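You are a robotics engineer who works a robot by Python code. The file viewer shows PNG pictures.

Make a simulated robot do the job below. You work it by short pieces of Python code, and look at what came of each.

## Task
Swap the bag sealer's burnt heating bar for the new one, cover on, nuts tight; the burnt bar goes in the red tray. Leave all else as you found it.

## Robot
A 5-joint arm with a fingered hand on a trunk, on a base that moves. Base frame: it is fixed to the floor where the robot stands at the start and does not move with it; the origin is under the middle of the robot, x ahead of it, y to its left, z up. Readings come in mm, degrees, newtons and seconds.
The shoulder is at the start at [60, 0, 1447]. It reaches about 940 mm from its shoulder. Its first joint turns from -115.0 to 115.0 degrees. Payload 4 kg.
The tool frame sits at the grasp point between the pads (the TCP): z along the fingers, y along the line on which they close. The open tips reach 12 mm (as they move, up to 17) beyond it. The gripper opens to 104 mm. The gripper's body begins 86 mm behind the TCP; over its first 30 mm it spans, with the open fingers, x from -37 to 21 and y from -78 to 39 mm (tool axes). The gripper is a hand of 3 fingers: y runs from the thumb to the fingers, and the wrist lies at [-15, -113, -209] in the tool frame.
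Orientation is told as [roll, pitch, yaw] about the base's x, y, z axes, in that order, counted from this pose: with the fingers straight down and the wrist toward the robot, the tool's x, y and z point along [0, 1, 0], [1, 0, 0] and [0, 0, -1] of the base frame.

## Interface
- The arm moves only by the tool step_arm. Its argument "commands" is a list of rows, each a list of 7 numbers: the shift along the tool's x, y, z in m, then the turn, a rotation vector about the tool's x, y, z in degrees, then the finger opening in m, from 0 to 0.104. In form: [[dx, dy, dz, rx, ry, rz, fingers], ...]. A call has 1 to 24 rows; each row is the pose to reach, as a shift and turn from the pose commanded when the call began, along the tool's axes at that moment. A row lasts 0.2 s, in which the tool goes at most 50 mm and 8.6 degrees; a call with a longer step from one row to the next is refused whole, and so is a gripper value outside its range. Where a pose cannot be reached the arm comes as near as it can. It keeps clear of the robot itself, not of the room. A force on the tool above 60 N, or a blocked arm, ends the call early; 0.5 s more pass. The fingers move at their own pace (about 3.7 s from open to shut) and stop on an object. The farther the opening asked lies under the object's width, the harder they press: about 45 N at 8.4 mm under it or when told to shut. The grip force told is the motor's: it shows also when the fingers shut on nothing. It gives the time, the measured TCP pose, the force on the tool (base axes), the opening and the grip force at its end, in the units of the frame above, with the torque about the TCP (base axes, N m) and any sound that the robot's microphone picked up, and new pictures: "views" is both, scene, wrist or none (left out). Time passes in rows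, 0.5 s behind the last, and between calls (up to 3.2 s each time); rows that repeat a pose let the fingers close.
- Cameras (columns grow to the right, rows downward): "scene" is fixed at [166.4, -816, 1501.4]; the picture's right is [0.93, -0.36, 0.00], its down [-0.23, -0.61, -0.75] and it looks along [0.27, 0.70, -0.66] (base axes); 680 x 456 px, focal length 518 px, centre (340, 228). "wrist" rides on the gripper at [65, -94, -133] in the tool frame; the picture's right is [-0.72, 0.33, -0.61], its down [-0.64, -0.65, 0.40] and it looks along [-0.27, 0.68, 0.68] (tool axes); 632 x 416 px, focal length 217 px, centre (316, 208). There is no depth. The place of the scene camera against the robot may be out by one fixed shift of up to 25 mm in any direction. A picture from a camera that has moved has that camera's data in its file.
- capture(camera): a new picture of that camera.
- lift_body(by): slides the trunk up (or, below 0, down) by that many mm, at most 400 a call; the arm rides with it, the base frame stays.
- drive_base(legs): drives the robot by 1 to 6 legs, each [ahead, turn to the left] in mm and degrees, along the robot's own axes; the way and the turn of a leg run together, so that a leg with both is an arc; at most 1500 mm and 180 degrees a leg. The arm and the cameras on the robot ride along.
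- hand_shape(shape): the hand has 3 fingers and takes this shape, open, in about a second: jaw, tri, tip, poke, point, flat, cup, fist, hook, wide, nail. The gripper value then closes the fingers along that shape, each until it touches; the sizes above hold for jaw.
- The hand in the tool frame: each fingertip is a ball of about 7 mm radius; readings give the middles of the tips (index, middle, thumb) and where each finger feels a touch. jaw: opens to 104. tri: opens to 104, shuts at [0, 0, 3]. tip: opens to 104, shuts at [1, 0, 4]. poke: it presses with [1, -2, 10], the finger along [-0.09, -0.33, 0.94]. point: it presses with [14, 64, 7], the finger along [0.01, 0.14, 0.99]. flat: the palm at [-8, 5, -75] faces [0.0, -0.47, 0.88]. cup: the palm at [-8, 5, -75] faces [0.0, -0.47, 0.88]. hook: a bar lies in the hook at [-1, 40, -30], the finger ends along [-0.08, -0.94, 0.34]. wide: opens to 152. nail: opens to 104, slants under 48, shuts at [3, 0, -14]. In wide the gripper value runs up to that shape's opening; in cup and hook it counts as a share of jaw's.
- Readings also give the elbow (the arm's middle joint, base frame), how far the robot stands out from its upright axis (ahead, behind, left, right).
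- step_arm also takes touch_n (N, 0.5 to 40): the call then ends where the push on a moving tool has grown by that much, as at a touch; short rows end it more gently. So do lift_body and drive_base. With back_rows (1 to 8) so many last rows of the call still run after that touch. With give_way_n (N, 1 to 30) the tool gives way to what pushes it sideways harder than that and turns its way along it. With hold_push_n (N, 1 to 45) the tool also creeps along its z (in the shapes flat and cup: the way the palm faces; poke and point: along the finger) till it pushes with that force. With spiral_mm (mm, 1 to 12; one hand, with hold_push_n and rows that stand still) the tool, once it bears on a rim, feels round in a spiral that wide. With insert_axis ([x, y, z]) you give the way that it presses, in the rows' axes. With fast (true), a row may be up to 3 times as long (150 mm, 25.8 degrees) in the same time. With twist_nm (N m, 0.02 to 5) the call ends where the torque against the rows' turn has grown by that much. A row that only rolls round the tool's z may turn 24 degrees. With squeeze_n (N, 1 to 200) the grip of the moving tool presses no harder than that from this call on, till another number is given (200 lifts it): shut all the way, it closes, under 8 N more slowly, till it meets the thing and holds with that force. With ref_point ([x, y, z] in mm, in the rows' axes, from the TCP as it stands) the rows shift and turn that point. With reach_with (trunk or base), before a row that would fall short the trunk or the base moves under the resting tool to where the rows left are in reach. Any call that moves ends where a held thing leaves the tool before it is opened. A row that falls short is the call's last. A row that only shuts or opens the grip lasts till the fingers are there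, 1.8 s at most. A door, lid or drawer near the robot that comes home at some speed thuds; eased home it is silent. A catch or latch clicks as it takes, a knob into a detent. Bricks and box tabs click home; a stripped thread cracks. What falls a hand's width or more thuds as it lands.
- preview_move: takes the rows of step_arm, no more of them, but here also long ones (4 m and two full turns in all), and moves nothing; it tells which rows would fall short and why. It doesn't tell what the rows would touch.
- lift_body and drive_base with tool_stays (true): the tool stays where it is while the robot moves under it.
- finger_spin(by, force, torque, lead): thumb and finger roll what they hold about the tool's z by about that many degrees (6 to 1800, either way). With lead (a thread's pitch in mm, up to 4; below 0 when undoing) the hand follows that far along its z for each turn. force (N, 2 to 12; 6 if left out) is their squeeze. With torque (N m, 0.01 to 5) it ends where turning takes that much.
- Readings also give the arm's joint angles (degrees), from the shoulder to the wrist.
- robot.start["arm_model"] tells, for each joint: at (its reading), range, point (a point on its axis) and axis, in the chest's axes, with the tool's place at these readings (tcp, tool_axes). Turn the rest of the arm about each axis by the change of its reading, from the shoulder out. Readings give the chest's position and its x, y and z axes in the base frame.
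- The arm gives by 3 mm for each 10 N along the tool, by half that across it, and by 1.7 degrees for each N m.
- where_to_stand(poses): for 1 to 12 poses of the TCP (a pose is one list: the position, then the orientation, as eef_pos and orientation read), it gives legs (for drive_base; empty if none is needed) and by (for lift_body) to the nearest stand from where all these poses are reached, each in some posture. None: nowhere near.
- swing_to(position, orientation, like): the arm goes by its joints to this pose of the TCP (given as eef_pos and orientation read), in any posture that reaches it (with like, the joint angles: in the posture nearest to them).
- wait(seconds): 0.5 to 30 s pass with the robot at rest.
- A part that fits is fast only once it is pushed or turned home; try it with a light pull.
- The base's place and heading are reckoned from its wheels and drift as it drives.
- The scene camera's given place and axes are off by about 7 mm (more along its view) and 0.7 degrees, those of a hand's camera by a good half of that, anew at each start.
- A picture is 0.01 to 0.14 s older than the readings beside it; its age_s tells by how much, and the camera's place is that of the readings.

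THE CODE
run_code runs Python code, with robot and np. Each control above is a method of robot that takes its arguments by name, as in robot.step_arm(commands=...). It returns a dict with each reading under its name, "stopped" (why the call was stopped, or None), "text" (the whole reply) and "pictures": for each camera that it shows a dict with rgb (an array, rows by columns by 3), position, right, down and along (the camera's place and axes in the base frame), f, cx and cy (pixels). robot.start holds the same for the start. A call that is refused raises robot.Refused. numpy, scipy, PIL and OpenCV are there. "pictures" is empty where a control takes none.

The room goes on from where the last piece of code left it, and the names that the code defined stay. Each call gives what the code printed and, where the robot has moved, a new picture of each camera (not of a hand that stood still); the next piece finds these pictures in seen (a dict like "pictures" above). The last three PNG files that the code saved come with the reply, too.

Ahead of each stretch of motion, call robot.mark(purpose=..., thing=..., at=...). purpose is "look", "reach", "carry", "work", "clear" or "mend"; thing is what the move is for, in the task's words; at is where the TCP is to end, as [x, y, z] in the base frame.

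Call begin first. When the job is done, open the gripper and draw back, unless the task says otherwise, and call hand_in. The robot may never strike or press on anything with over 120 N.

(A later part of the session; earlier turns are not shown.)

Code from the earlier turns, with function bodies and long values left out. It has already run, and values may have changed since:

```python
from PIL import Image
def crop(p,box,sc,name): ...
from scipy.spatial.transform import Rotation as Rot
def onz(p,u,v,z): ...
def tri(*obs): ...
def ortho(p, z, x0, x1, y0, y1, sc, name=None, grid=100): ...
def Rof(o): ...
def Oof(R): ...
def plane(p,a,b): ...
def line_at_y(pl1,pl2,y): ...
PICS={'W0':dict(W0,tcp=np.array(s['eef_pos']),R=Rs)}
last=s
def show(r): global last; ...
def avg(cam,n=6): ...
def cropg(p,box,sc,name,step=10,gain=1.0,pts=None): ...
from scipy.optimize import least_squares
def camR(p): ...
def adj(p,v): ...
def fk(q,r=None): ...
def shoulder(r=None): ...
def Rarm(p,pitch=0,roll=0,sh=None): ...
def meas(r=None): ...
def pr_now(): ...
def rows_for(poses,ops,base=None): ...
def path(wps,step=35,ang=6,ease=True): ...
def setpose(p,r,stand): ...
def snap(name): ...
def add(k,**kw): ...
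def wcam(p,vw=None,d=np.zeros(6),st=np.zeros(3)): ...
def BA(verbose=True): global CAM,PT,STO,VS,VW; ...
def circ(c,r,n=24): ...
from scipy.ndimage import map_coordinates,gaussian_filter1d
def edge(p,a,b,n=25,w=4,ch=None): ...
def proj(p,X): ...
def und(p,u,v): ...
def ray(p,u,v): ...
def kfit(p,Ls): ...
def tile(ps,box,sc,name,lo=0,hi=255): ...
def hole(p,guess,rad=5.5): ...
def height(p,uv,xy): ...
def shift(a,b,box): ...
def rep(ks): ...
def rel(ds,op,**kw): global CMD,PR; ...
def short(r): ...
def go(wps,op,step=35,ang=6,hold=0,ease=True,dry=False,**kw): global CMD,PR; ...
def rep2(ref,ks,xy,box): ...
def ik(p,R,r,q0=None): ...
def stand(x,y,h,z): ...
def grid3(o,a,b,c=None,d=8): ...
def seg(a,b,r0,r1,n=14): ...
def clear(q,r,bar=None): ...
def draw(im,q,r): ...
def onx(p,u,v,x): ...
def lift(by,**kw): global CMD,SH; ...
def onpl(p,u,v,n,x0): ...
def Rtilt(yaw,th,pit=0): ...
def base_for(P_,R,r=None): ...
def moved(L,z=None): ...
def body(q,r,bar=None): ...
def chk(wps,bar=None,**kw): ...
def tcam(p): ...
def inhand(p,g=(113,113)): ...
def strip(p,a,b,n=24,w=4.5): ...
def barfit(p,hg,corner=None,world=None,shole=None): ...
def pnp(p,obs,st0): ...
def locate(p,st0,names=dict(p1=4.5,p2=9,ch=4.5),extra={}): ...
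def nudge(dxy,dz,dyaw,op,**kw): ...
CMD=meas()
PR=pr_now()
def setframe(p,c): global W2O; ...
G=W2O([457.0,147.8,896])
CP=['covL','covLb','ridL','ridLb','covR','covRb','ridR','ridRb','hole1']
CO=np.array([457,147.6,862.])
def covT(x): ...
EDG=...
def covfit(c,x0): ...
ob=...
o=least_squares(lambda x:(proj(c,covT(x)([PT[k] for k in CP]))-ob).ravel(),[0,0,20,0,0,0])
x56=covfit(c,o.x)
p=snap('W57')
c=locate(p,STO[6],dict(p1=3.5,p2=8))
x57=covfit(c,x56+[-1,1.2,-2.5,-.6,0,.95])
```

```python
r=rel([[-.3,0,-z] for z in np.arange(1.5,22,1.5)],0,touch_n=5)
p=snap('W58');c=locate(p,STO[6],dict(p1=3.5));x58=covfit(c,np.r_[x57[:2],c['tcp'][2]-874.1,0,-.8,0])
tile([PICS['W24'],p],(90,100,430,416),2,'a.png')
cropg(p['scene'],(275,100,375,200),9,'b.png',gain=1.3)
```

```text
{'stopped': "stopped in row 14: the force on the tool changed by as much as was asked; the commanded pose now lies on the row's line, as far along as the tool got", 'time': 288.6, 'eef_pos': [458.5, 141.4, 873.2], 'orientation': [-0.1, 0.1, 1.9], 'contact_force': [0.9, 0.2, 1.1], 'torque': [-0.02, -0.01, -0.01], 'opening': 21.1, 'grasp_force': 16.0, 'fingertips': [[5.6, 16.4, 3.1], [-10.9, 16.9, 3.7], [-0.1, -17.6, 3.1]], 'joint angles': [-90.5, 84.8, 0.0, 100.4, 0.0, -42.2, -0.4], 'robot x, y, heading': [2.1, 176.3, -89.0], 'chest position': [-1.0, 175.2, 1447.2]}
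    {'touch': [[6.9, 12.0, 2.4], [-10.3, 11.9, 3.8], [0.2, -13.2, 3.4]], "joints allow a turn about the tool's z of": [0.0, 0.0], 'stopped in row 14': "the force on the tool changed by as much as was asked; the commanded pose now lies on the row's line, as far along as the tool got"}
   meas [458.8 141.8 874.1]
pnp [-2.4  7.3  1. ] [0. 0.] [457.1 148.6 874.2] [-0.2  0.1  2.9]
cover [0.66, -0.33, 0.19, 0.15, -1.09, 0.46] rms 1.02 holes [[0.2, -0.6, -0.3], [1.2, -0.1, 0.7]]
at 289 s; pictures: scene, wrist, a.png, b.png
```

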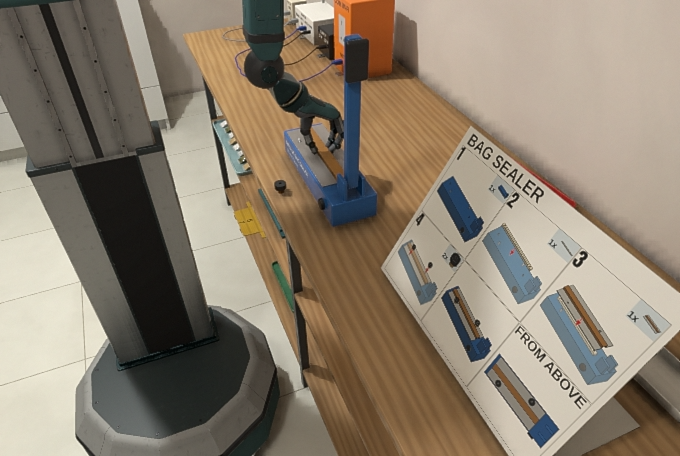

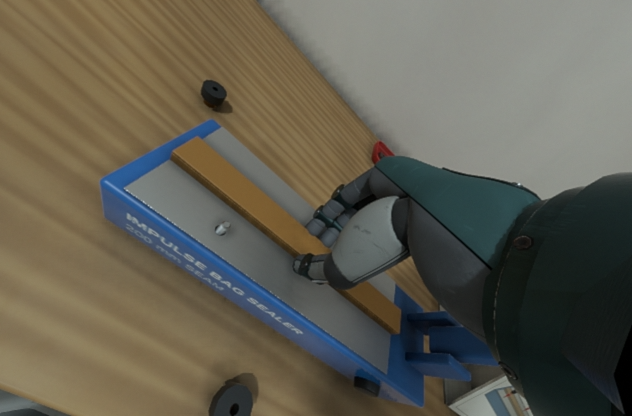

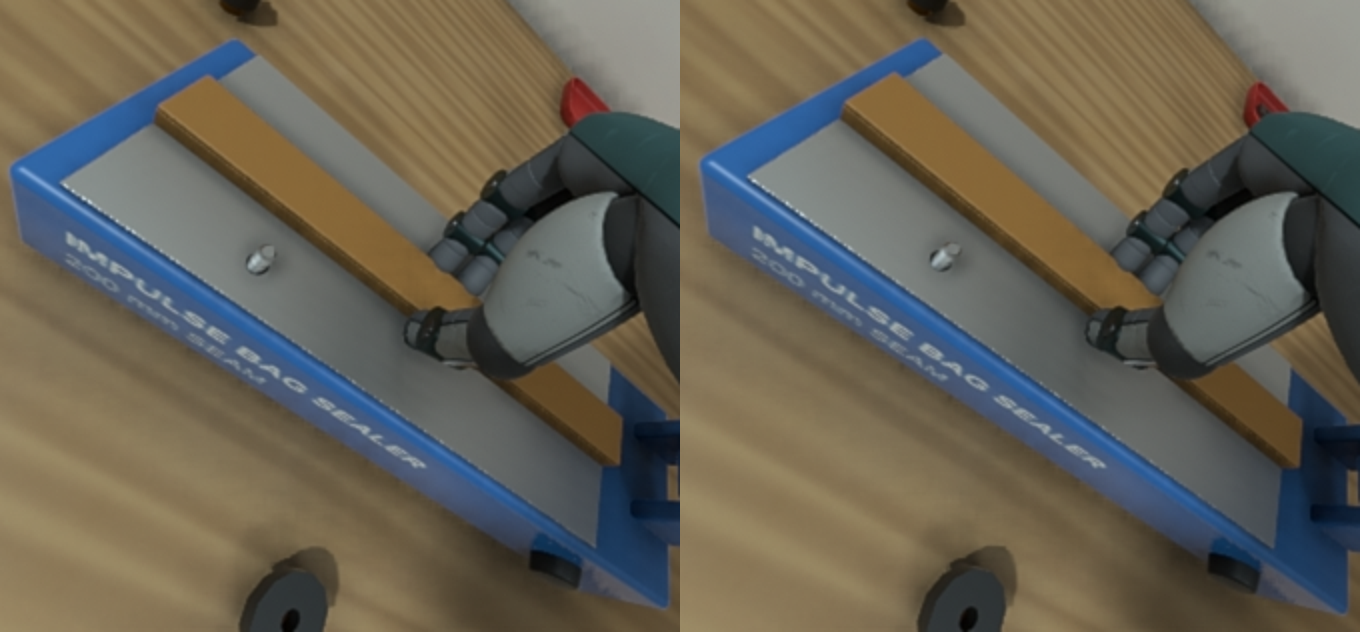

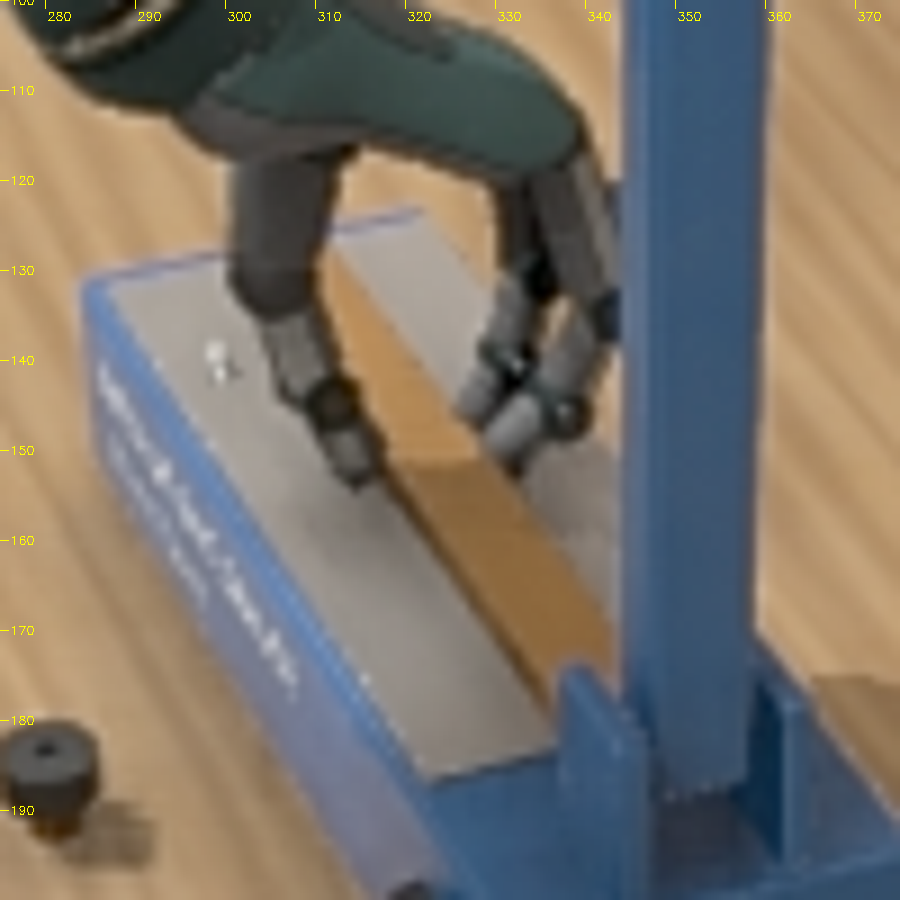

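```python
robot.mark(purpose='clear',thing='cover',at=[459,142,900])
r=rel([[0,0,0],[0,0,4],[0,0,14],[0,0,26]],36)
r=show(robot.hand_shape(shape='tip'))
p=snap('W59');c=locate(p,STO[6],dict(p1=3.5,p2=8));setframe(p,c);covfit(c,np.zeros(6))
NO=np.array([-.9,.8,0])
def tcp_for(nw,z):
    n=W2O(nw);t=n-Rarm(n)@NO;t[2]=n[2]+z;return t
G=tcp_for(PT['p2'],16);robot.mark(purpose='reach',thing='second cover nut',at=[float(v) for v in tcp_for(PT['p2'],-1)])
r=go([[400,128,902],[G[0]+3,G[1]+1,888],[*G]],38,step=13)
p=snap('W60');c=wcam(p,None,np.zeros(6),STO[6]);h=hole(p,proj(c,PT['p2']));print(h,proj(c,PT['p2']),onz(c,*h,PT['p2'][2])-PT['p2'])
cropg(p,(260,200,360,310),9,'a.png',gain=1.6)
```

```text
{'stopped': None, 'time': 290.4, 'eef_pos': [457.4, 140.9, 902.2], 'orientation': [-0.2, 0.0, 1.9], 'contact_force': [-0.3, -0.9, -0.1], 'torque': [0.0, -0.05, -0.03], 'opening': 36.3, 'grasp_force': 0.0, 'fingertips': [[5.9, 24.4, 3.6], [-11.2, 24.9, 4.3], [0.1, -26.0, 2.9]], 'joint angles': [-90.5, 80.4, 0.0, 104.8, 0.0, -42.2, -0.4], 'robot x, y, heading': [2.1, 176.3, -89.0], 'chest position': [-0.9, 175.2, 1447.3]}
    {"joints allow a turn about the tool's z of": [0.0, 0.0]}
   meas [458.  141.5 901.8]
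{'stopped': None, 'time': 291.3, 'eef_pos': [457.4, 141.0, 901.8], 'orientation': [-0.2, 0.1, 1.9], 'contact_force': [0.3, -1.2, -0.1], 'torque': [0.03, -0.01, -0.02], 'opening': 94.2, 'grasp_force': 0.1, 'fingertips': [[0.2, 55.0, 2.6], [-9.3, -3.6, -45.3], [-0.3, -56.7, 2.3]], 'joint angles': [-90.5, 80.5, 0.0, 104.8, 0.0, -42.2, -0.4], 'robot x, y, heading': [2.1, 176.3, -89.0], 'chest position': [-0.8, 175.2, 1447.3]}
pnp [-1.8  7.8  0.8] [ 0.  0. -0. -0.] [456.3 149.4 900.3] [-0.3  0.1  2.7]
frame [-1.7  7.8  0.8] shoulder [  -1.5  116.7 1447.6]
cover [-0.12, 0.07, 0.68, 0.39, -0.65, 0.31] rms 1.12 holes [[-0.5, -0.1, 0.7], [0.2, 0.3, 0.6]]
{'stopped': None, 'time': 297.1, 'eef_pos': [349.0, 116.4, 838.6], 'orientation': [-0.1, -0.2, -1.9], 'contact_force': [0.5, 0.1, 0.0], 'torque': [0.0, -0.03, -0.02], 'opening': 39.9, 'grasp_force': 0.3, 'fingertips': [[1.1, 25.9, 3.9], [-9.0, -3.8, -46.7], [0.0, -27.5, 3.4]], 'joint angles': [-86.9, 93.4, 0.0, 109.1, 0.0, -59.6, -0.2], 'robot x, y, heading': [2.1, 176.3, -89.0], 'chest position': [-0.8, 175.2, 1447.3]}
    {"joints allow a turn about the tool's z of": [0.0, 0.0]}
   rows 14 meas [349.2 116.9 838.8] aim [350.3 117.6 839. ] [ 0.   0.  -2.1]
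[302.2 250.7] [302.2 251.1] [0.4 0.2 0. ]
at 297 s; pictures: scene, wrist, a.png
```

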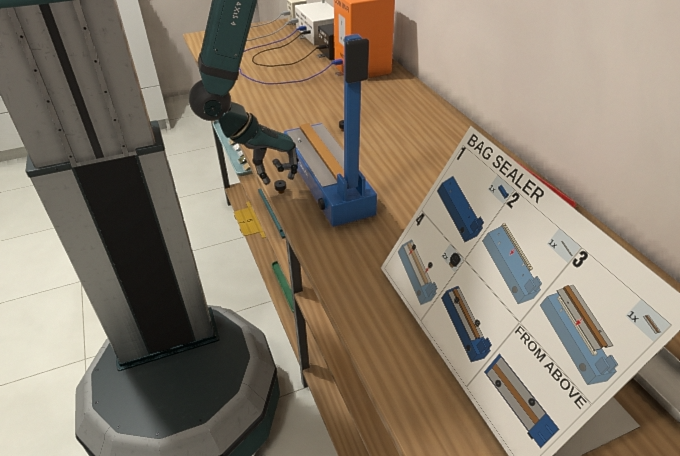

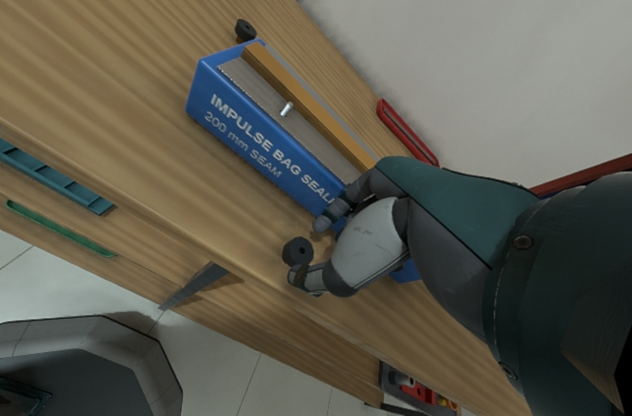

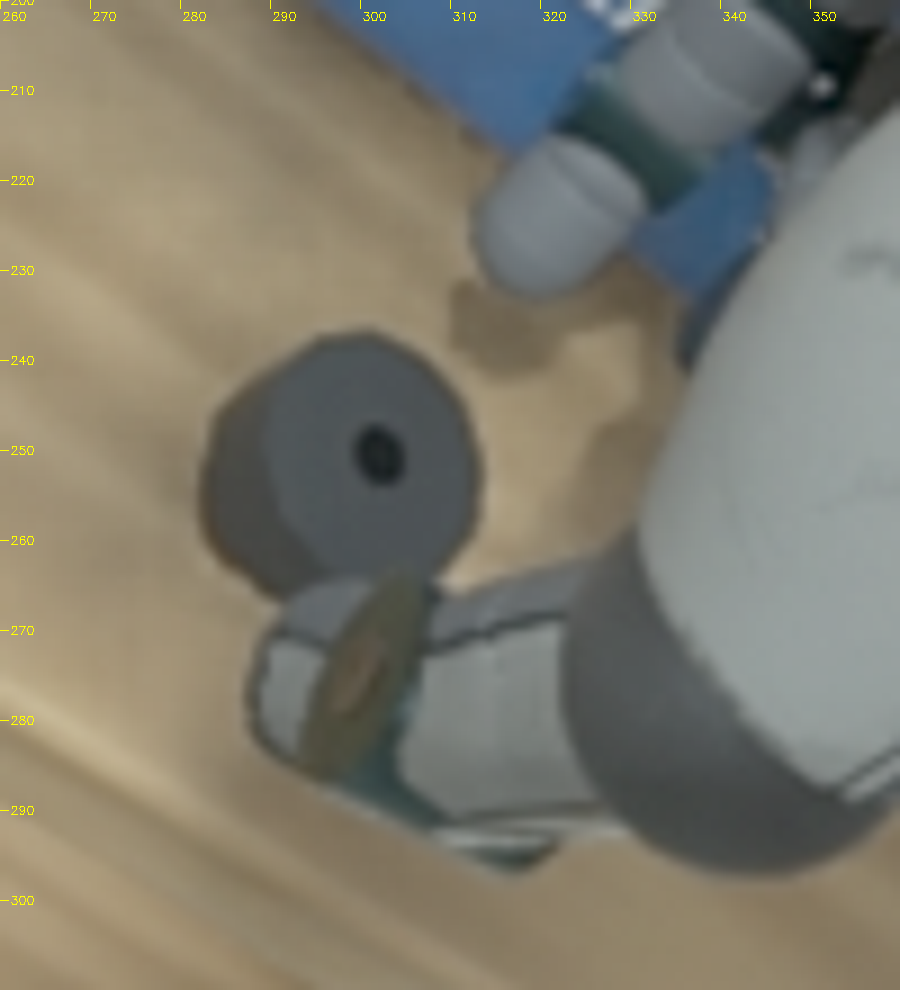

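```python
nw=onz(c,*h,PT['p2'][2]);d=tcp_for(nw,-.5)-PICS['W60']['tcp'];print(d)
r=rel([d*.5,d,d,d,d],[38,36,36,0,0],squeeze_n=8)
p=snap('W61');print(hole(p,(313,246)))
assert 19<last['opening']<28
robot.mark(purpose='carry',thing='second cover nut',at=[float(v) for v in tcp_for(PT['nut2'],3)])
G=tcp_for(PT['nut2'],17)
r=go([[CMD[0][0],CMD[0][1],850],[385,112,908],[G[0]-12,G[1]+3,914],[*G]],0,step=32)
p=snap('W62');c=locate(p,STO[6],dict(p1=6));h=hole(p,(313,246));print(h)
tile([PICS['W61'],p,PICS['W19']],(270,215,340,290),7,'a.png',0,200)
cropg(p,(30,215,110,275),10,'b.png',step=5,pts=proj(c,PT['stud1']))
```

```text
[  1.    0.8 -16.2]
{'stopped': None, 'time': 299.6, 'eef_pos': [349.8, 116.2, 822.9], 'orientation': [-0.1, -0.3, -1.9], 'contact_force': [-0.6, 0.1, -0.1], 'torque': [0.03, -0.01, 0.0], 'opening': 22.6, 'grasp_force': 8.1, 'fingertips': [[0.6, 17.7, 4.4], [-9.1, -4.7, -54.2], [-0.1, -18.0, 2.9]], 'joint angles': [-86.9, 96.0, 0.0, 105.9, 0.0, -59.1, -0.2], 'robot x, y, heading': [2.1, 176.3, -89.0], 'chest position': [-0.8, 175.2, 1447.3]}
    {'mean force': [0.02, 0.03, 0.0], 'touch': [[1.7, 12.3, 4.7], None, [0.3, -12.3, 3.0]], "joints allow a turn about the tool's z of": [0.0, 0.0]}
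   meas [350.1 116.8 822.9]
[313.1 245.9]
{'stopped': None, 'time': 301.7, 'eef_pos': [490.0, 75.9, 904.7], 'orientation': [-0.1, -0.2, -6.0], 'contact_force': [0.1, -0.1, 0.2], 'torque': [0.01, 0.02, -0.01], 'opening': 22.6, 'grasp_force': 8.0, 'fingertips': [[0.6, 17.7, 4.4], [-9.2, -2.7, -57.3], [-0.1, -18.0, 2.9]], 'joint angles': [-82.8, 80.4, 0.0, 99.7, 0.0, -37.2, -0.2], 'robot x, y, heading': [2.1, 176.3, -89.0], 'chest position': [-0.8, 175.2, 1447.3]}
    {'touch': [[0.9, 12.9, 4.2], None, [0.5, -11.8, 3.8]], "joints allow a turn about the tool's z of": [0.0, 0.0]}
   rows 8 meas [490.1  76.5 904.1] aim [490.3  77.  902.9] [ 0.   0.  -6.2]
pnp [-3.5  7.4  0.9] [-0.  0.] [488.1  84.4 903.5] [-0.2 -0.1 -5.1]
[313.  246.1]
at 302 s; pictures: scene, wrist, a.png, b.png
```

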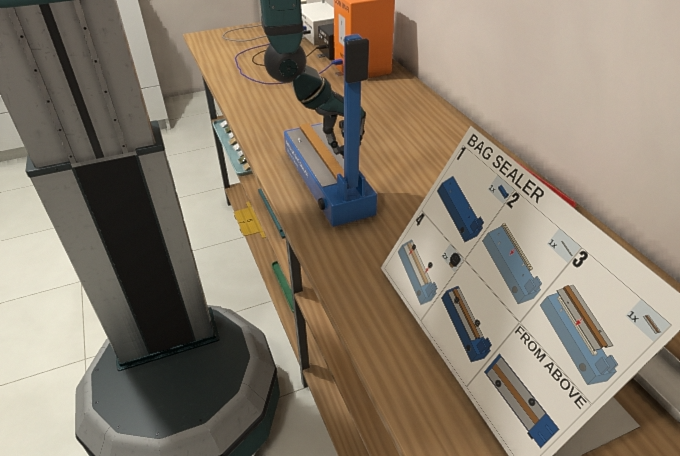

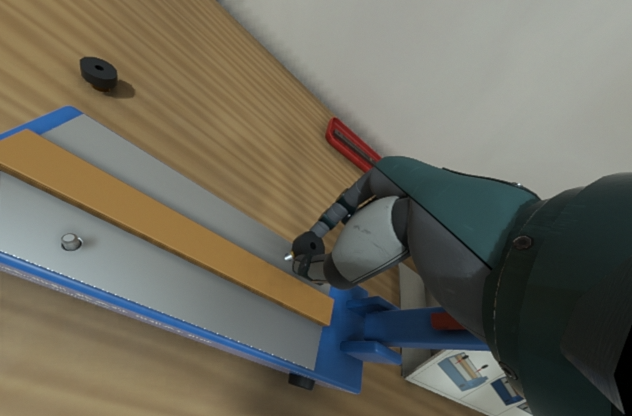

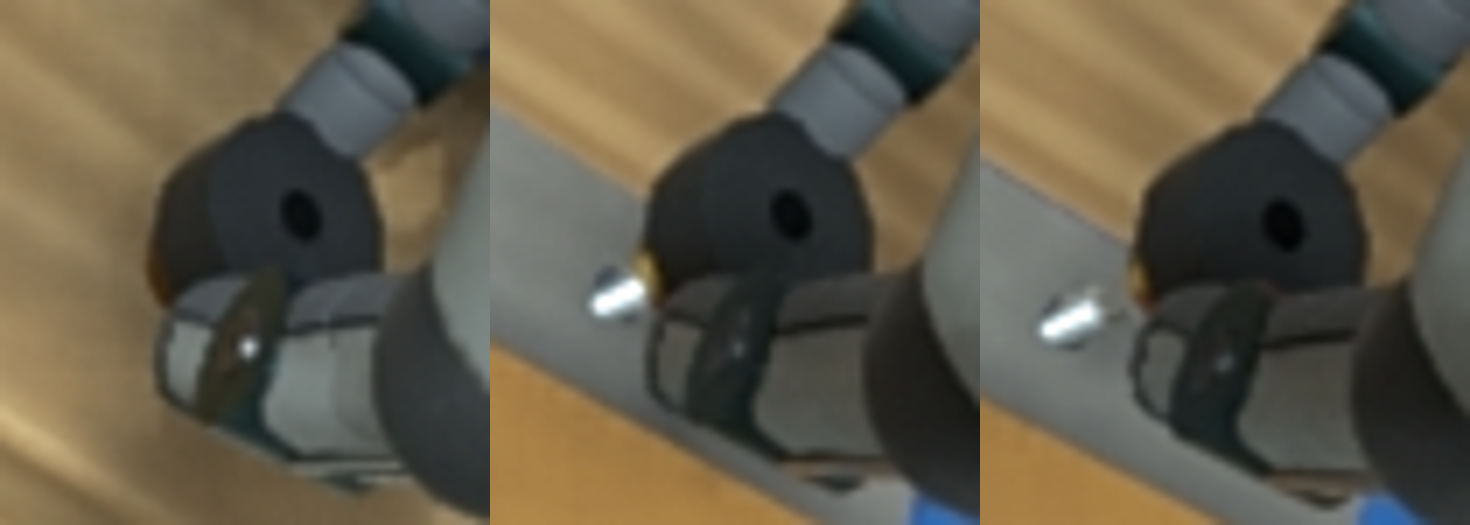

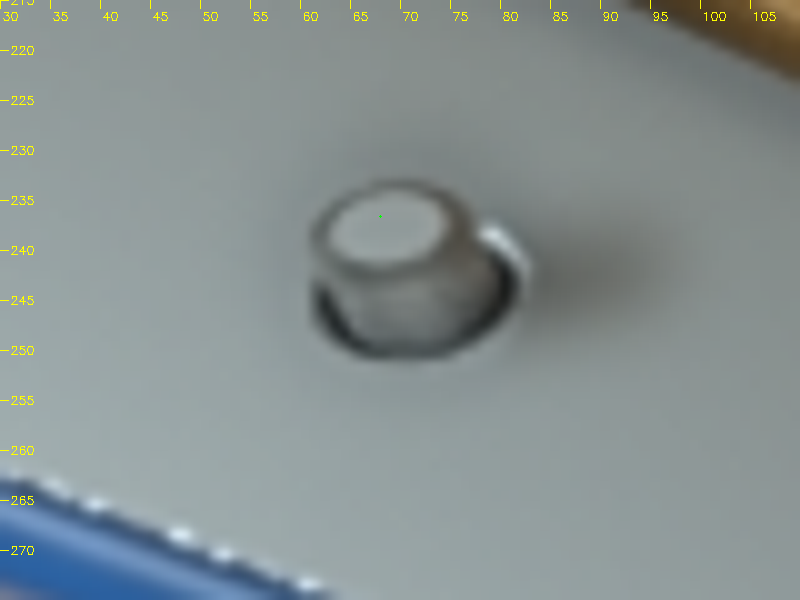

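```python
def bright(p,g,rad=6):
    G_=p['rgb'].astype(float).min(2);V,U=np.mgrid[0:416,0:632]+.5;m=np.hypot(U-g[0],V-g[1])<rad;mx=G_[m].max();w=np.clip(G_-(mx-45),0,None)*m;return np.array([(w*U).sum(),(w*V).sum()])/w.sum()
p=PICS['W62'];c=locate(p,STO[6],dict(p1=6),dict(stud1=(68.8,237.7)))
zt_=PICS['W61']['tcp'][2]-(PT['p2'][2]+.2)
def nut_tool(p,z): o,d=ray(tcam(p),*hole(p,(313,246)));return o+d*(z-o[2])/d[2]
nt=nut_tool(p,zt_);nw=c['tcp']+c['R']@nt;off=nw-PT['nut2'];print(zt_,nt,off)
print('stud foot now/then',onz(c,284.3,258.7,862),onz(CAM['W19'],278.6,262.8,862))
r=nudge(-off[:2],-2,0,0,step=6) if False else rel([[-off[0],-off[1],-z] for z in np.arange(1.2,19,1.2)],0,touch_n=3)
p=snap('W63');c=locate(p,STO[6],dict(p1=6));nt=nut_tool(p,zt_);print(hole(p,(313,246)),c['tcp']+c['R']@nt-PT['nut2'])
tile([PICS['W62'],p,PICS['W18']],(270,215,340,290),7,'a.png',0,200)
```

```text
pnp [-3.2  8.1  0.8] [-0.   0.1 -0.  -0. ] [488.2  85.1 903.2] [-0.2 -0.1 -5.2]
-0.7637417574842402 [ 0.   0.7 -0.8] [-1.4  0.6 18.2]
stud foot now/then [487.5  87.2 862. ] [487.1  87.2 862. ]
{'stopped': "stopped in row 15: the force on the tool changed by as much as was asked; the commanded pose now lies on the row's line, as far along as the tool got", 'time': 305.2, 'eef_pos': [491.4, 76.2, 888.2], 'orientation': [-0.2, -0.3, -6.0], 'contact_force': [-0.3, 0.6, 0.8], 'torque': [0.0, -0.01, 0.03], 'opening': 22.4, 'grasp_force': 8.2, 'fingertips': [[-0.5, 16.6, 4.0], [-9.2, -2.7, -57.3], [-0.1, -18.0, 2.9]], 'joint angles': [-82.8, 83.0, 0.0, 97.1, 0.0, -37.3, -0.3], 'robot x, y, heading': [2.1, 176.3, -89.0], 'chest position': [-1.0, 175.3, 1447.3]}
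    {'touch': [[1.4, 12.5, 4.6], None, [0.0, -11.9, 2.7]], "joints allow a turn about the tool's z of": [0.0, 0.0], 'stopped in row 15': "the force on the tool changed by as much as was asked; the commanded pose now lies on the row's line, as far along as the tool got"}
   meas [491.1  76.6 888.2]
pnp [-2.7  7.6  0.8] [-0.  0.] [489.9  84.3 888.1] [-0.2 -0.2 -5.1]
[313.1 246.3] [ 0.2 -0.3  3.1]
at 305 s; pictures: scene, wrist, a.png
```

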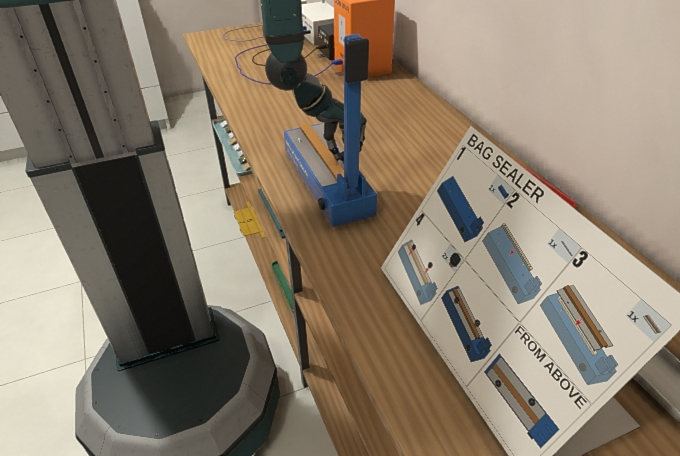

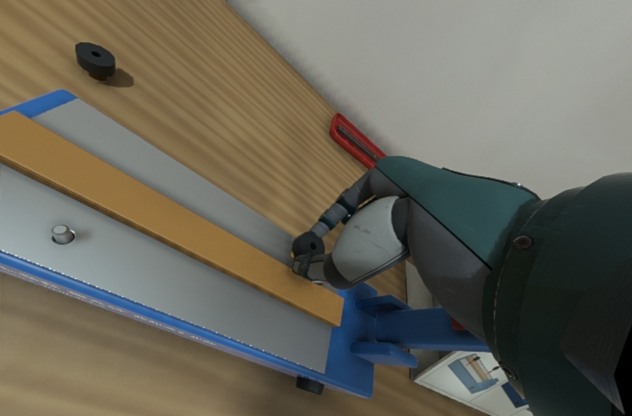

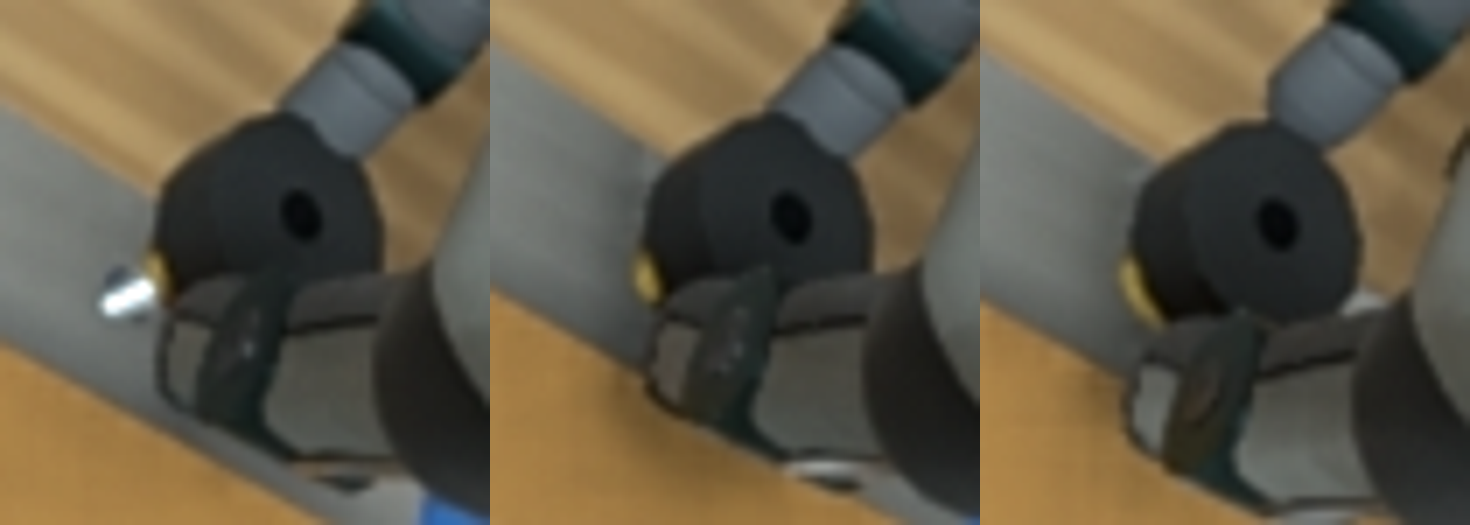

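```python
robot.mark(purpose='work',thing='second cover nut',at=[491,76,886])
r=rel([[0,0,-1.2]],0)
r=show(robot.finger_spin(by=330,force=6));p=snap('W64')
def nuth(k,n,rad=6):
    p=PICS[k];c=locate(p,STO[6],dict(p1=rad)) if rad else wcam(p,None,np.zeros(6),STO[6]);h=hole(p,(313,246));print(k,h,height(c,h,PT[n][:2])-PT[n])
rep2('W63',['W63','W64'],PICS['W63']['tcp'][:2]+[.7,0],(290,305,400,400))
tile([PICS[k] for k in('W63','W64')],(280,220,340,275),8,'a.png',15,150)
```

```text
{'stopped': None, 'time': 305.6, 'eef_pos': [491.3, 75.8, 887.9], 'orientation': [-0.2, -0.3, -6.0], 'contact_force': [-1.2, 1.7, 3.8], 'torque': [0.0, -0.03, 0.02], 'opening': 22.4, 'grasp_force': 7.8, 'fingertips': [[-0.5, 16.6, 4.0], [-9.2, -2.7, -57.3], [1.5, -17.2, 3.1]], 'joint angles': [-82.7, 83.0, 0.0, 97.1, 0.0, -37.3, -0.3], 'robot x, y, heading': [2.1, 176.3, -89.0], 'chest position': [-1.0, 175.5, 1447.3]}
    {'touch': [[0.7, 13.8, 3.8], None, [-0.1, -11.8, 2.9]], "joints allow a turn about the tool's z of": [0.0, 0.0]}
   meas [491.1  76.  888.1]
{'stopped': None, 'time': 324.1, 'eef_pos': [491.1, 75.8, 887.0], 'orientation': [-0.2, -0.3, -6.0], 'contact_force': [-0.2, 0.0, 0.0], 'torque': [0.01, 0.01, -0.01], 'opening': 27.7, 'grasp_force': 0.1, 'fingertips': [[7.4, 20.9, 4.2], [-9.3, -3.4, -51.1], [-7.6, -19.6, 3.3]], 'joint angles': [-82.7, 83.2, 0.0, 96.9, 0.0, -37.3, -0.3], 'robot x, y, heading': [2.1, 176.3, -89.0], 'chest position': [-0.8, 175.2, 1447.3]}
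    {'fingers rolled': 329.0, 'strokes': 9}
W63 [313.05, 246.34] [0.0, 0.0] [492.12, 75.89, 888.77]
W64 [312.57, 245.74] [0.51, -0.37] [492.44, 76.3, 887.76]
at 324 s; pictures: scene, wrist, a.png
```

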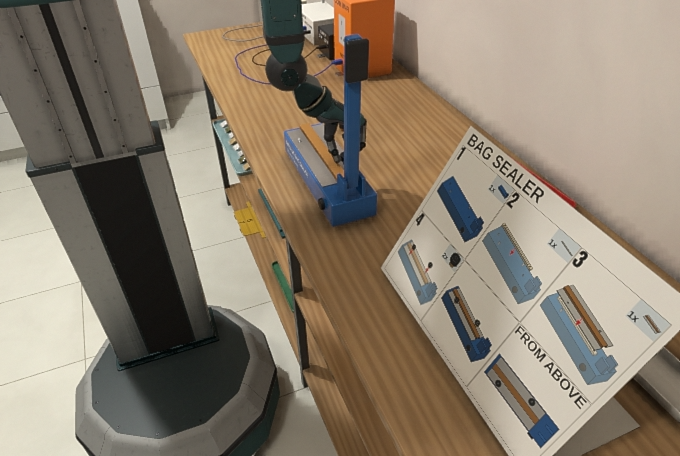

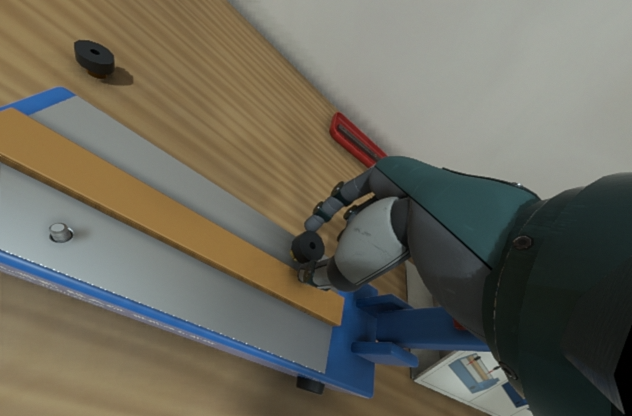

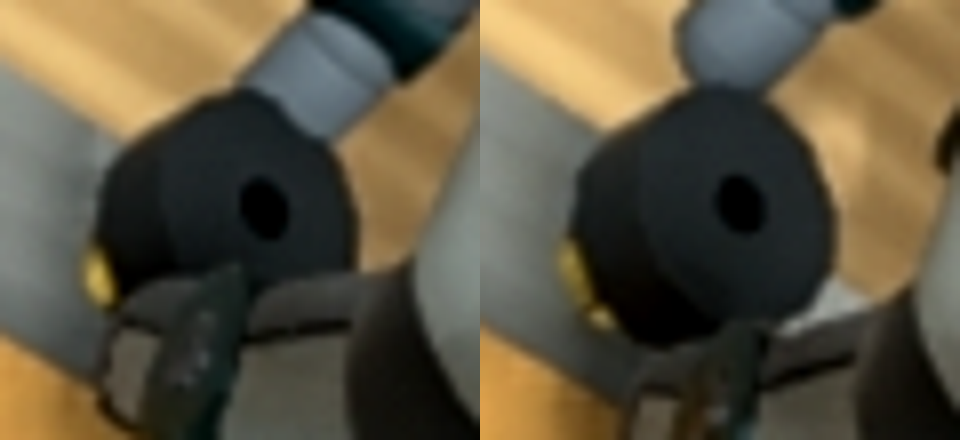

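```python
r=show(robot.finger_spin(by=400,force=6));p=snap('W65')
r=show(robot.finger_spin(by=300,force=12));p=snap('W66')
rep2('W63',['W63','W64','W65','W66'],PICS['W63']['tcp'][:2]+[.7,0],(290,305,400,400))
tile([PICS[k] for k in('W64','W65','W66')],(280,220,340,275),8,'a.png',15,150)
nuth('W66','nut2')
```

```text
{'stopped': None, 'time': 350.8, 'eef_pos': [491.1, 75.8, 887.0], 'orientation': [-0.2, -0.3, -6.0], 'contact_force': [0.2, -0.2, -0.2], 'torque': [0.01, 0.0, 0.01], 'opening': 24.4, 'grasp_force': 0.1, 'fingertips': [[7.4, 20.9, 4.2], [-7.2, -4.0, -52.4], [-7.6, -19.6, 3.3]], 'joint angles': [-82.7, 83.2, 0.0, 96.9, 0.0, -37.3, -0.3], 'robot x, y, heading': [2.1, 176.3, -89.0], 'chest position': [-0.8, 175.2, 1447.3]}
    {'mean force': [-0.49, -0.19, 0.03], 'fingers rolled': 403.0, 'strokes': 12}
{'stopped': 'it turns too hard, or the strokes slip, at about 0.18 N m', 'time': 363.9, 'eef_pos': [491.1, 76.3, 887.1], 'orientation': [-0.2, -0.3, -6.0], 'contact_force': [0.3, -0.9, -0.3], 'torque': [0.01, -0.03, 0.0], 'opening': 26.2, 'grasp_force': 0.1, 'fingertips': [[0.6, 23.1, 4.2], [-9.3, -3.2, -51.6], [-0.7, -22.2, 3.3]], 'joint angles': [-82.7, 83.2, 0.0, 96.9, 0.0, -37.3, -0.3], 'robot x, y, heading': [2.1, 176.3, -89.0], 'chest position': [-1.0, 175.6, 1447.3]}
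    {'mean force': [-1.19, -0.12, 0.13], 'fingers rolled': 148.0, 'strokes': 5}
W63 [313.05, 246.34] [0.0, 0.0] [492.12, 75.89, 888.77]
W64 [312.57, 245.74] [0.51, -0.37] [492.44, 76.3, 887.76]
W65 [311.34, 246.3] [0.49, -0.36] [492.46, 76.32, 886.09]
W66 [311.74, 246.64] [0.74, -0.19] [492.35, 76.18, 886.17]
pnp [-2.5  7.6  0.8] [-0.  0.] [489.7  84.2 886.5] [-0.2 -0.2 -5.2]
W66 [311.7 246.6] [-0.  -0.1 -0. ]
at 364 s; pictures: scene, wrist, a.png
```

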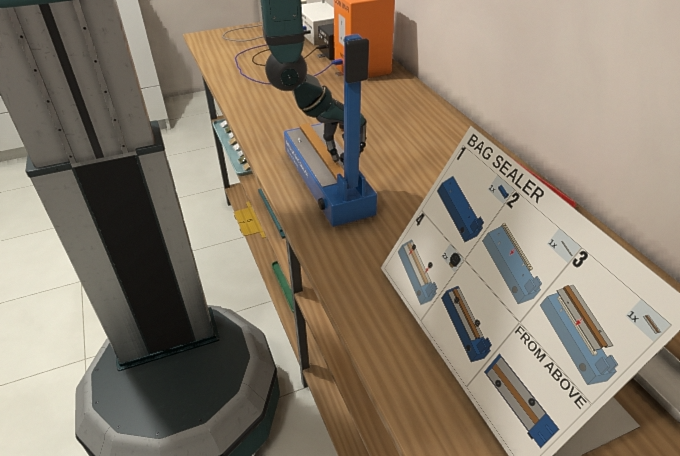

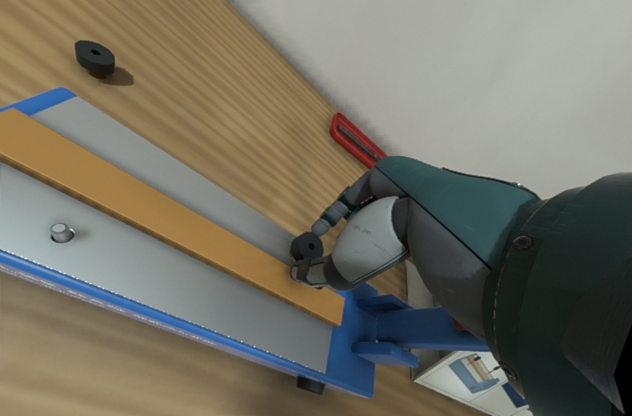

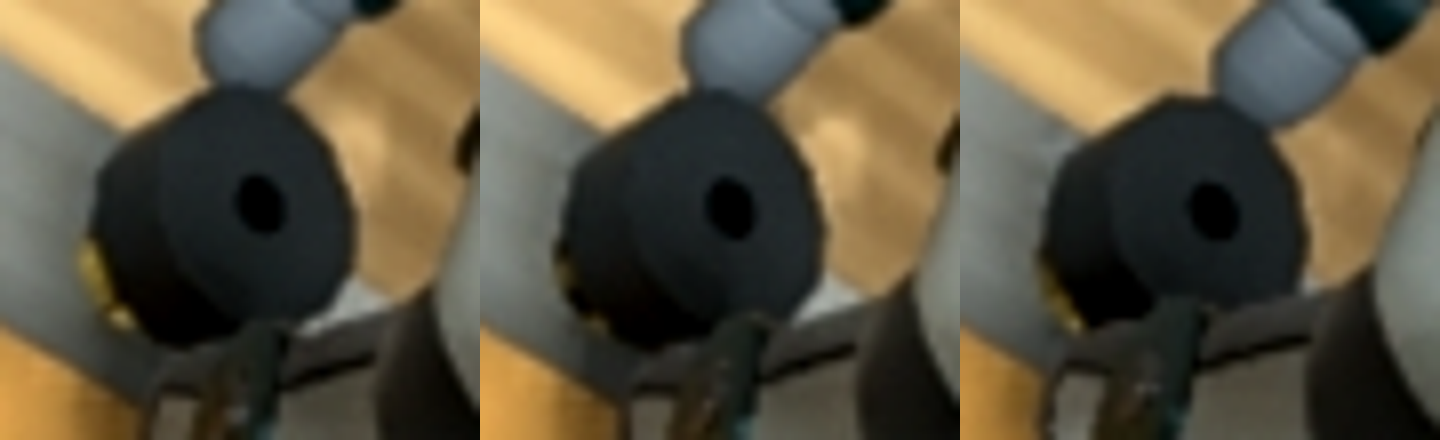

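```python
def snug(deg=14,n=10,lim=.26):
    global CMD,PR
    CMD=meas();PR=pr_now();o0=Oof(Rarm(CMD[0],*PR));Rs0=Rarm(CMD[0],*PR);piv=CMD[0]+Rs0@[0,0,3.3];poses=[];x=np.array(PR)
    for a in np.linspace(deg/n,deg,n):
        P_=CMD[0].copy()
        for it in range(2):
            x=least_squares(lambda x:Oof(Rarm(P_,*x))[1:]-[o0[1],o0[2]-a],x).x;R=Rarm(P_,*x);P_=piv-R@[0,0,3.3]
        poses.append((P_,R))
    rows=rows_for(poses,[0]*n,(CMD[0],Rs0));t=robot.preview_move(commands=rows)['text'];assert 'every row is in reach' in t,t
    st=dict(last);st['chest position']=np.array(last['chest position'])+[-2,7.5,0]
    q,e=ik(*poses[-1],last);cl=clear(q,st);print(cl);assert cl['lever'][0]>5
    show(robot.step_arm(commands=[[0,0,0,0,0,0,0]]*2,squeeze_n=26))
    r=show(robot.step_arm(commands=rows,twist_nm=lim));CMD=meas();PR=pr_now();return r
r=snug()
p=snap('W67')
tile([PICS[k] for k in('W66','W67')],(275,215,345,285),8,'a.png',15,150)
```

```text
{'lever': (30, 'hand'), 'board': (209, 'hand')}
{'stopped': None, 'time': 365.1, 'eef_pos': [491.2, 76.3, 886.6], 'orientation': [-0.2, -0.3, -5.9], 'contact_force': [-1.1, -0.7, 0.8], 'torque': [0.02, -0.03, 0.08], 'opening': 19.3, 'grasp_force': 25.8, 'fingertips': [[-0.1, 16.4, 4.3], [-8.7, -3.6, -53.8], [-0.9, -17.3, 3.4]], 'joint angles': [-82.8, 83.2, 0.0, 96.9, 0.0, -37.3, -0.4], 'robot x, y, heading': [2.1, 176.2, -89.0], 'chest position': [-0.7, 175.0, 1447.3]}
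    {'mean force': [0.03, -0.48, 0.02], 'touch': [[0.4, 13.5, 4.1], None, [0.0, -12.3, 3.4]], "joints allow a turn about the tool's z of": [0.0, 0.0]}
{'stopped': None, 'time': 367.6, 'eef_pos': [490.3, 74.5, 885.5], 'orientation': [9.7, -0.2, -19.8], 'contact_force': [-2.6, -7.4, -0.7], 'torque': [-0.02, -0.02, 0.11], 'opening': 19.2, 'grasp_force': 25.4, 'fingertips': [[-0.2, 16.2, 3.8], [-7.1, -3.3, -59.9], [-2.1, -17.6, 1.8]], 'joint angles': [-81.5, 84.0, 0.0, 97.5, 0.0, -39.9, 15.7], 'robot x, y, heading': [2.1, 176.2, -89.0], 'chest position': [-1.3, 173.3, 1447.1]}
    {'touch': [[1.6, 13.0, 4.0], None, [-0.6, -12.9, 3.2]], "joints allow a turn about the tool's z of": [0.0, 0.0]}
at 368 s; pictures: scene, wrist, a.png
```

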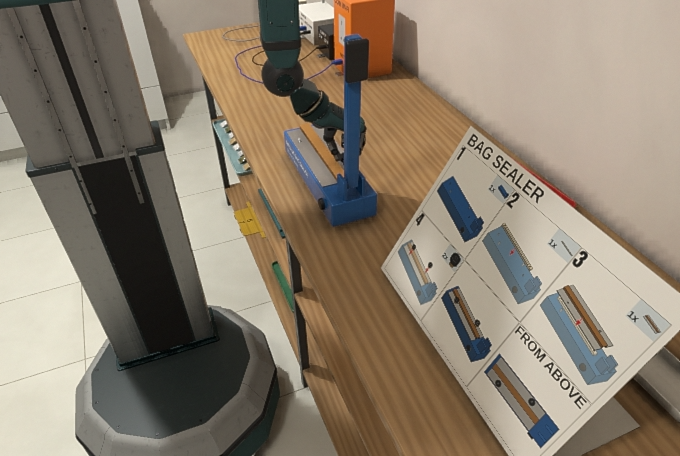

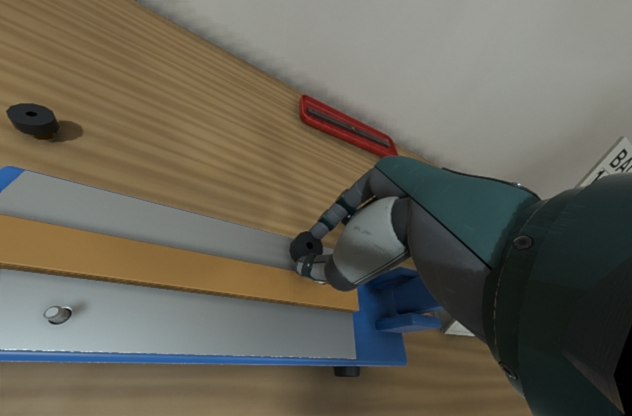

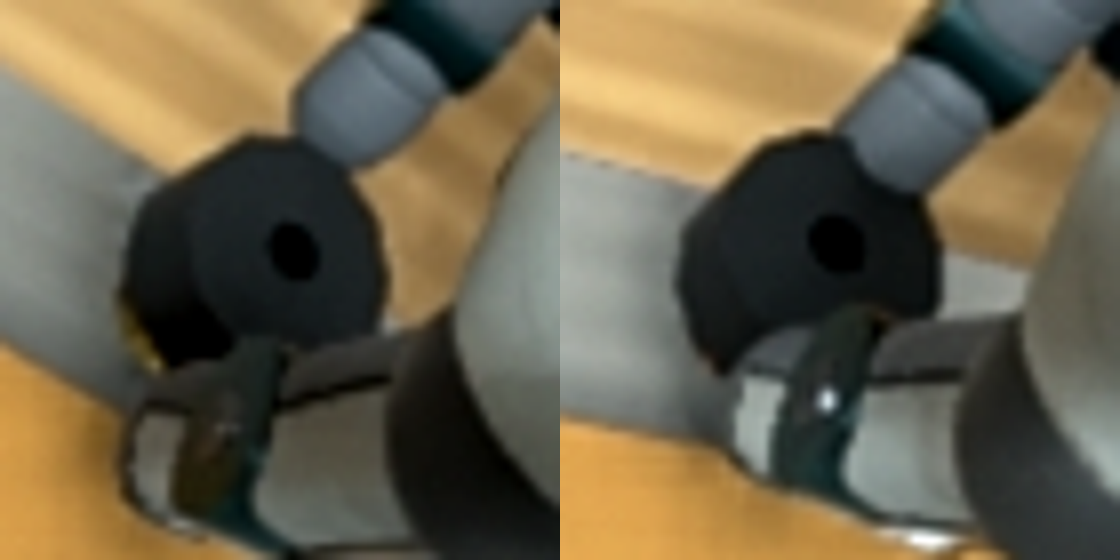

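```python
def knobview(k,z=885.8,sc=12):
    p=PICS[k];c=wcam(p,None,np.zeros(6),STO.get(p['stand'],np.zeros(3)));n=onz(c,*hole(p,hole(p,(311.5,246),7)),z)
    return ortho(c,z,n[0]-17,n[0]+17,n[1]-17,n[1]+17,sc,grid=0)
def phase(k,z=885.8,rng=((-150,-40),(25,62))):
    im=knobview(k,z).astype(float).mean(2);A=[];Rr=[]
    for lo,hi in rng:
        a=np.radians(np.arange(lo,hi,1.));rr=np.arange(10.5,15.5,.03);out=[]
        for t in a:
            pr=map_coordinates(im,[204-12*rr*np.cos(t),204-12*rr*np.sin(t)],order=1);g=gaussian_filter1d(pr,8,order=1);w=np.clip(g-.5*g.max(),0,None);out.append(w@rr/w.sum())
        out=np.array(out);A.append(a);Rr.append(out-np.polyval(np.polyfit(a,out,2 if hi-lo>60 else 0),a))
    A=np.concatenate(A);Rr=np.concatenate(Rr);zz=2*np.mean(Rr*np.exp(12j*A));return round(np.degrees(np.angle(zz))/12%30,1),round(abs(zz),2)
ks=['W15','W65','W66','W67'];print([(k,phase(k,rng=((-135,-50),))) for k in ks])
Image.fromarray((255*(np.hstack([knobview(k,sc=11) for k in ks])/255.)**.7).astype(np.uint8)).save('a.png')
```

```text
[('W15', (np.float64(1.6), np.float64(0.13))), ('W65', (np.float64(24.5), np.float64(0.12))), ('W66', (np.float64(18.7), np.float64(0.82))), ('W67', (np.float64(11.8), np.float64(0.22)))]
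at 368 s; pictures: a.png
```

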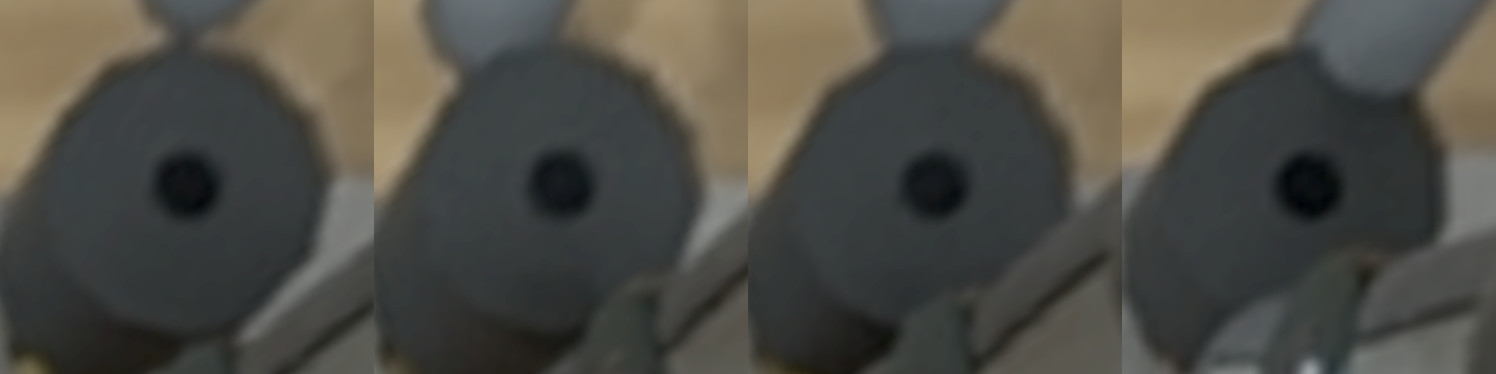

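```python
def turn(deg,n,lim,dp=(0,0,0),op=0):
    global CMD,PR
    CMD=meas();PR=pr_now();sh=shoulder();Rs0=Rarm(CMD[0],*PR,sh);o0=Oof(Rs0);piv=CMD[0]+Rs0@[0,0,3.3];poses=[];x=np.array(PR)
    for t in np.linspace(1/n,1,n):
        P_=CMD[0].copy()
        for it in range(3):
            x=least_squares(lambda x:Oof(Rarm(P_,*x,sh))[1:]-[o0[1],o0[2]-t*deg],x).x;R=Rarm(P_,*x,sh);P_=piv+t*np.array(dp)-R@[0,0,3.3]
        poses.append((P_,R))
    rows=rows_for(poses,[op]*n,(CMD[0],Rs0));t=robot.preview_move(commands=rows)['text'];assert 'every row is in reach' in t,t
    st=dict(last);st['chest position']=np.array(last['chest position'])+[-2,7.5,0]
    q,e=ik(*poses[-1],last);cl=clear(q,st);print(cl);assert cl['lever'][0]>5
    r=show(robot.step_arm(commands=rows,**({'twist_nm':lim} if lim else {})));CMD=meas();PR=pr_now();return r
r=turn(10,7,.17,(-.4,-1.2,.3))
p=snap('W68')
ks=['W66','W67','W68'];print([(k,phase(k,rng=((-115,-55),))) for k in ks])
Image.fromarray((255*(np.hstack([knobview(k,sc=12) for k in ks])/255.)**.7).astype(np.uint8)).save('a.png')
```

```text
{'lever': (16, 'hand'), 'board': (197, 'hand')}
{'stopped': None, 'time': 369.3, 'eef_pos': [489.0, 72.2, 885.5], 'orientation': [17.6, -0.3, -30.0], 'contact_force': [-2.7, -7.7, 0.4], 'torque': [-0.05, -0.03, 0.21], 'opening': 19.4, 'grasp_force': 25.8, 'fingertips': [[0.6, 15.8, 4.1], [-7.1, -3.3, -59.9], [-3.0, -16.6, 2.8]], 'joint angles': [-80.7, 85.4, 0.0, 98.5, 0.0, -44.5, 27.6], 'robot x, y, heading': [2.1, 176.2, -89.0], 'chest position': [-1.2, 173.2, 1447.1]}
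    {'touch': [[1.2, 12.9, 4.1], None, [-0.1, -11.4, 3.3]], "joints allow a turn about the tool's z of": [0.0, 0.0]}
[('W66', (np.float64(23.2), np.float64(0.37))), ('W67', (np.float64(17.5), np.float64(0.14))), ('W68', (np.float64(16.5), np.float64(0.36)))]
at 369 s; pictures: scene, wrist, a.png
```

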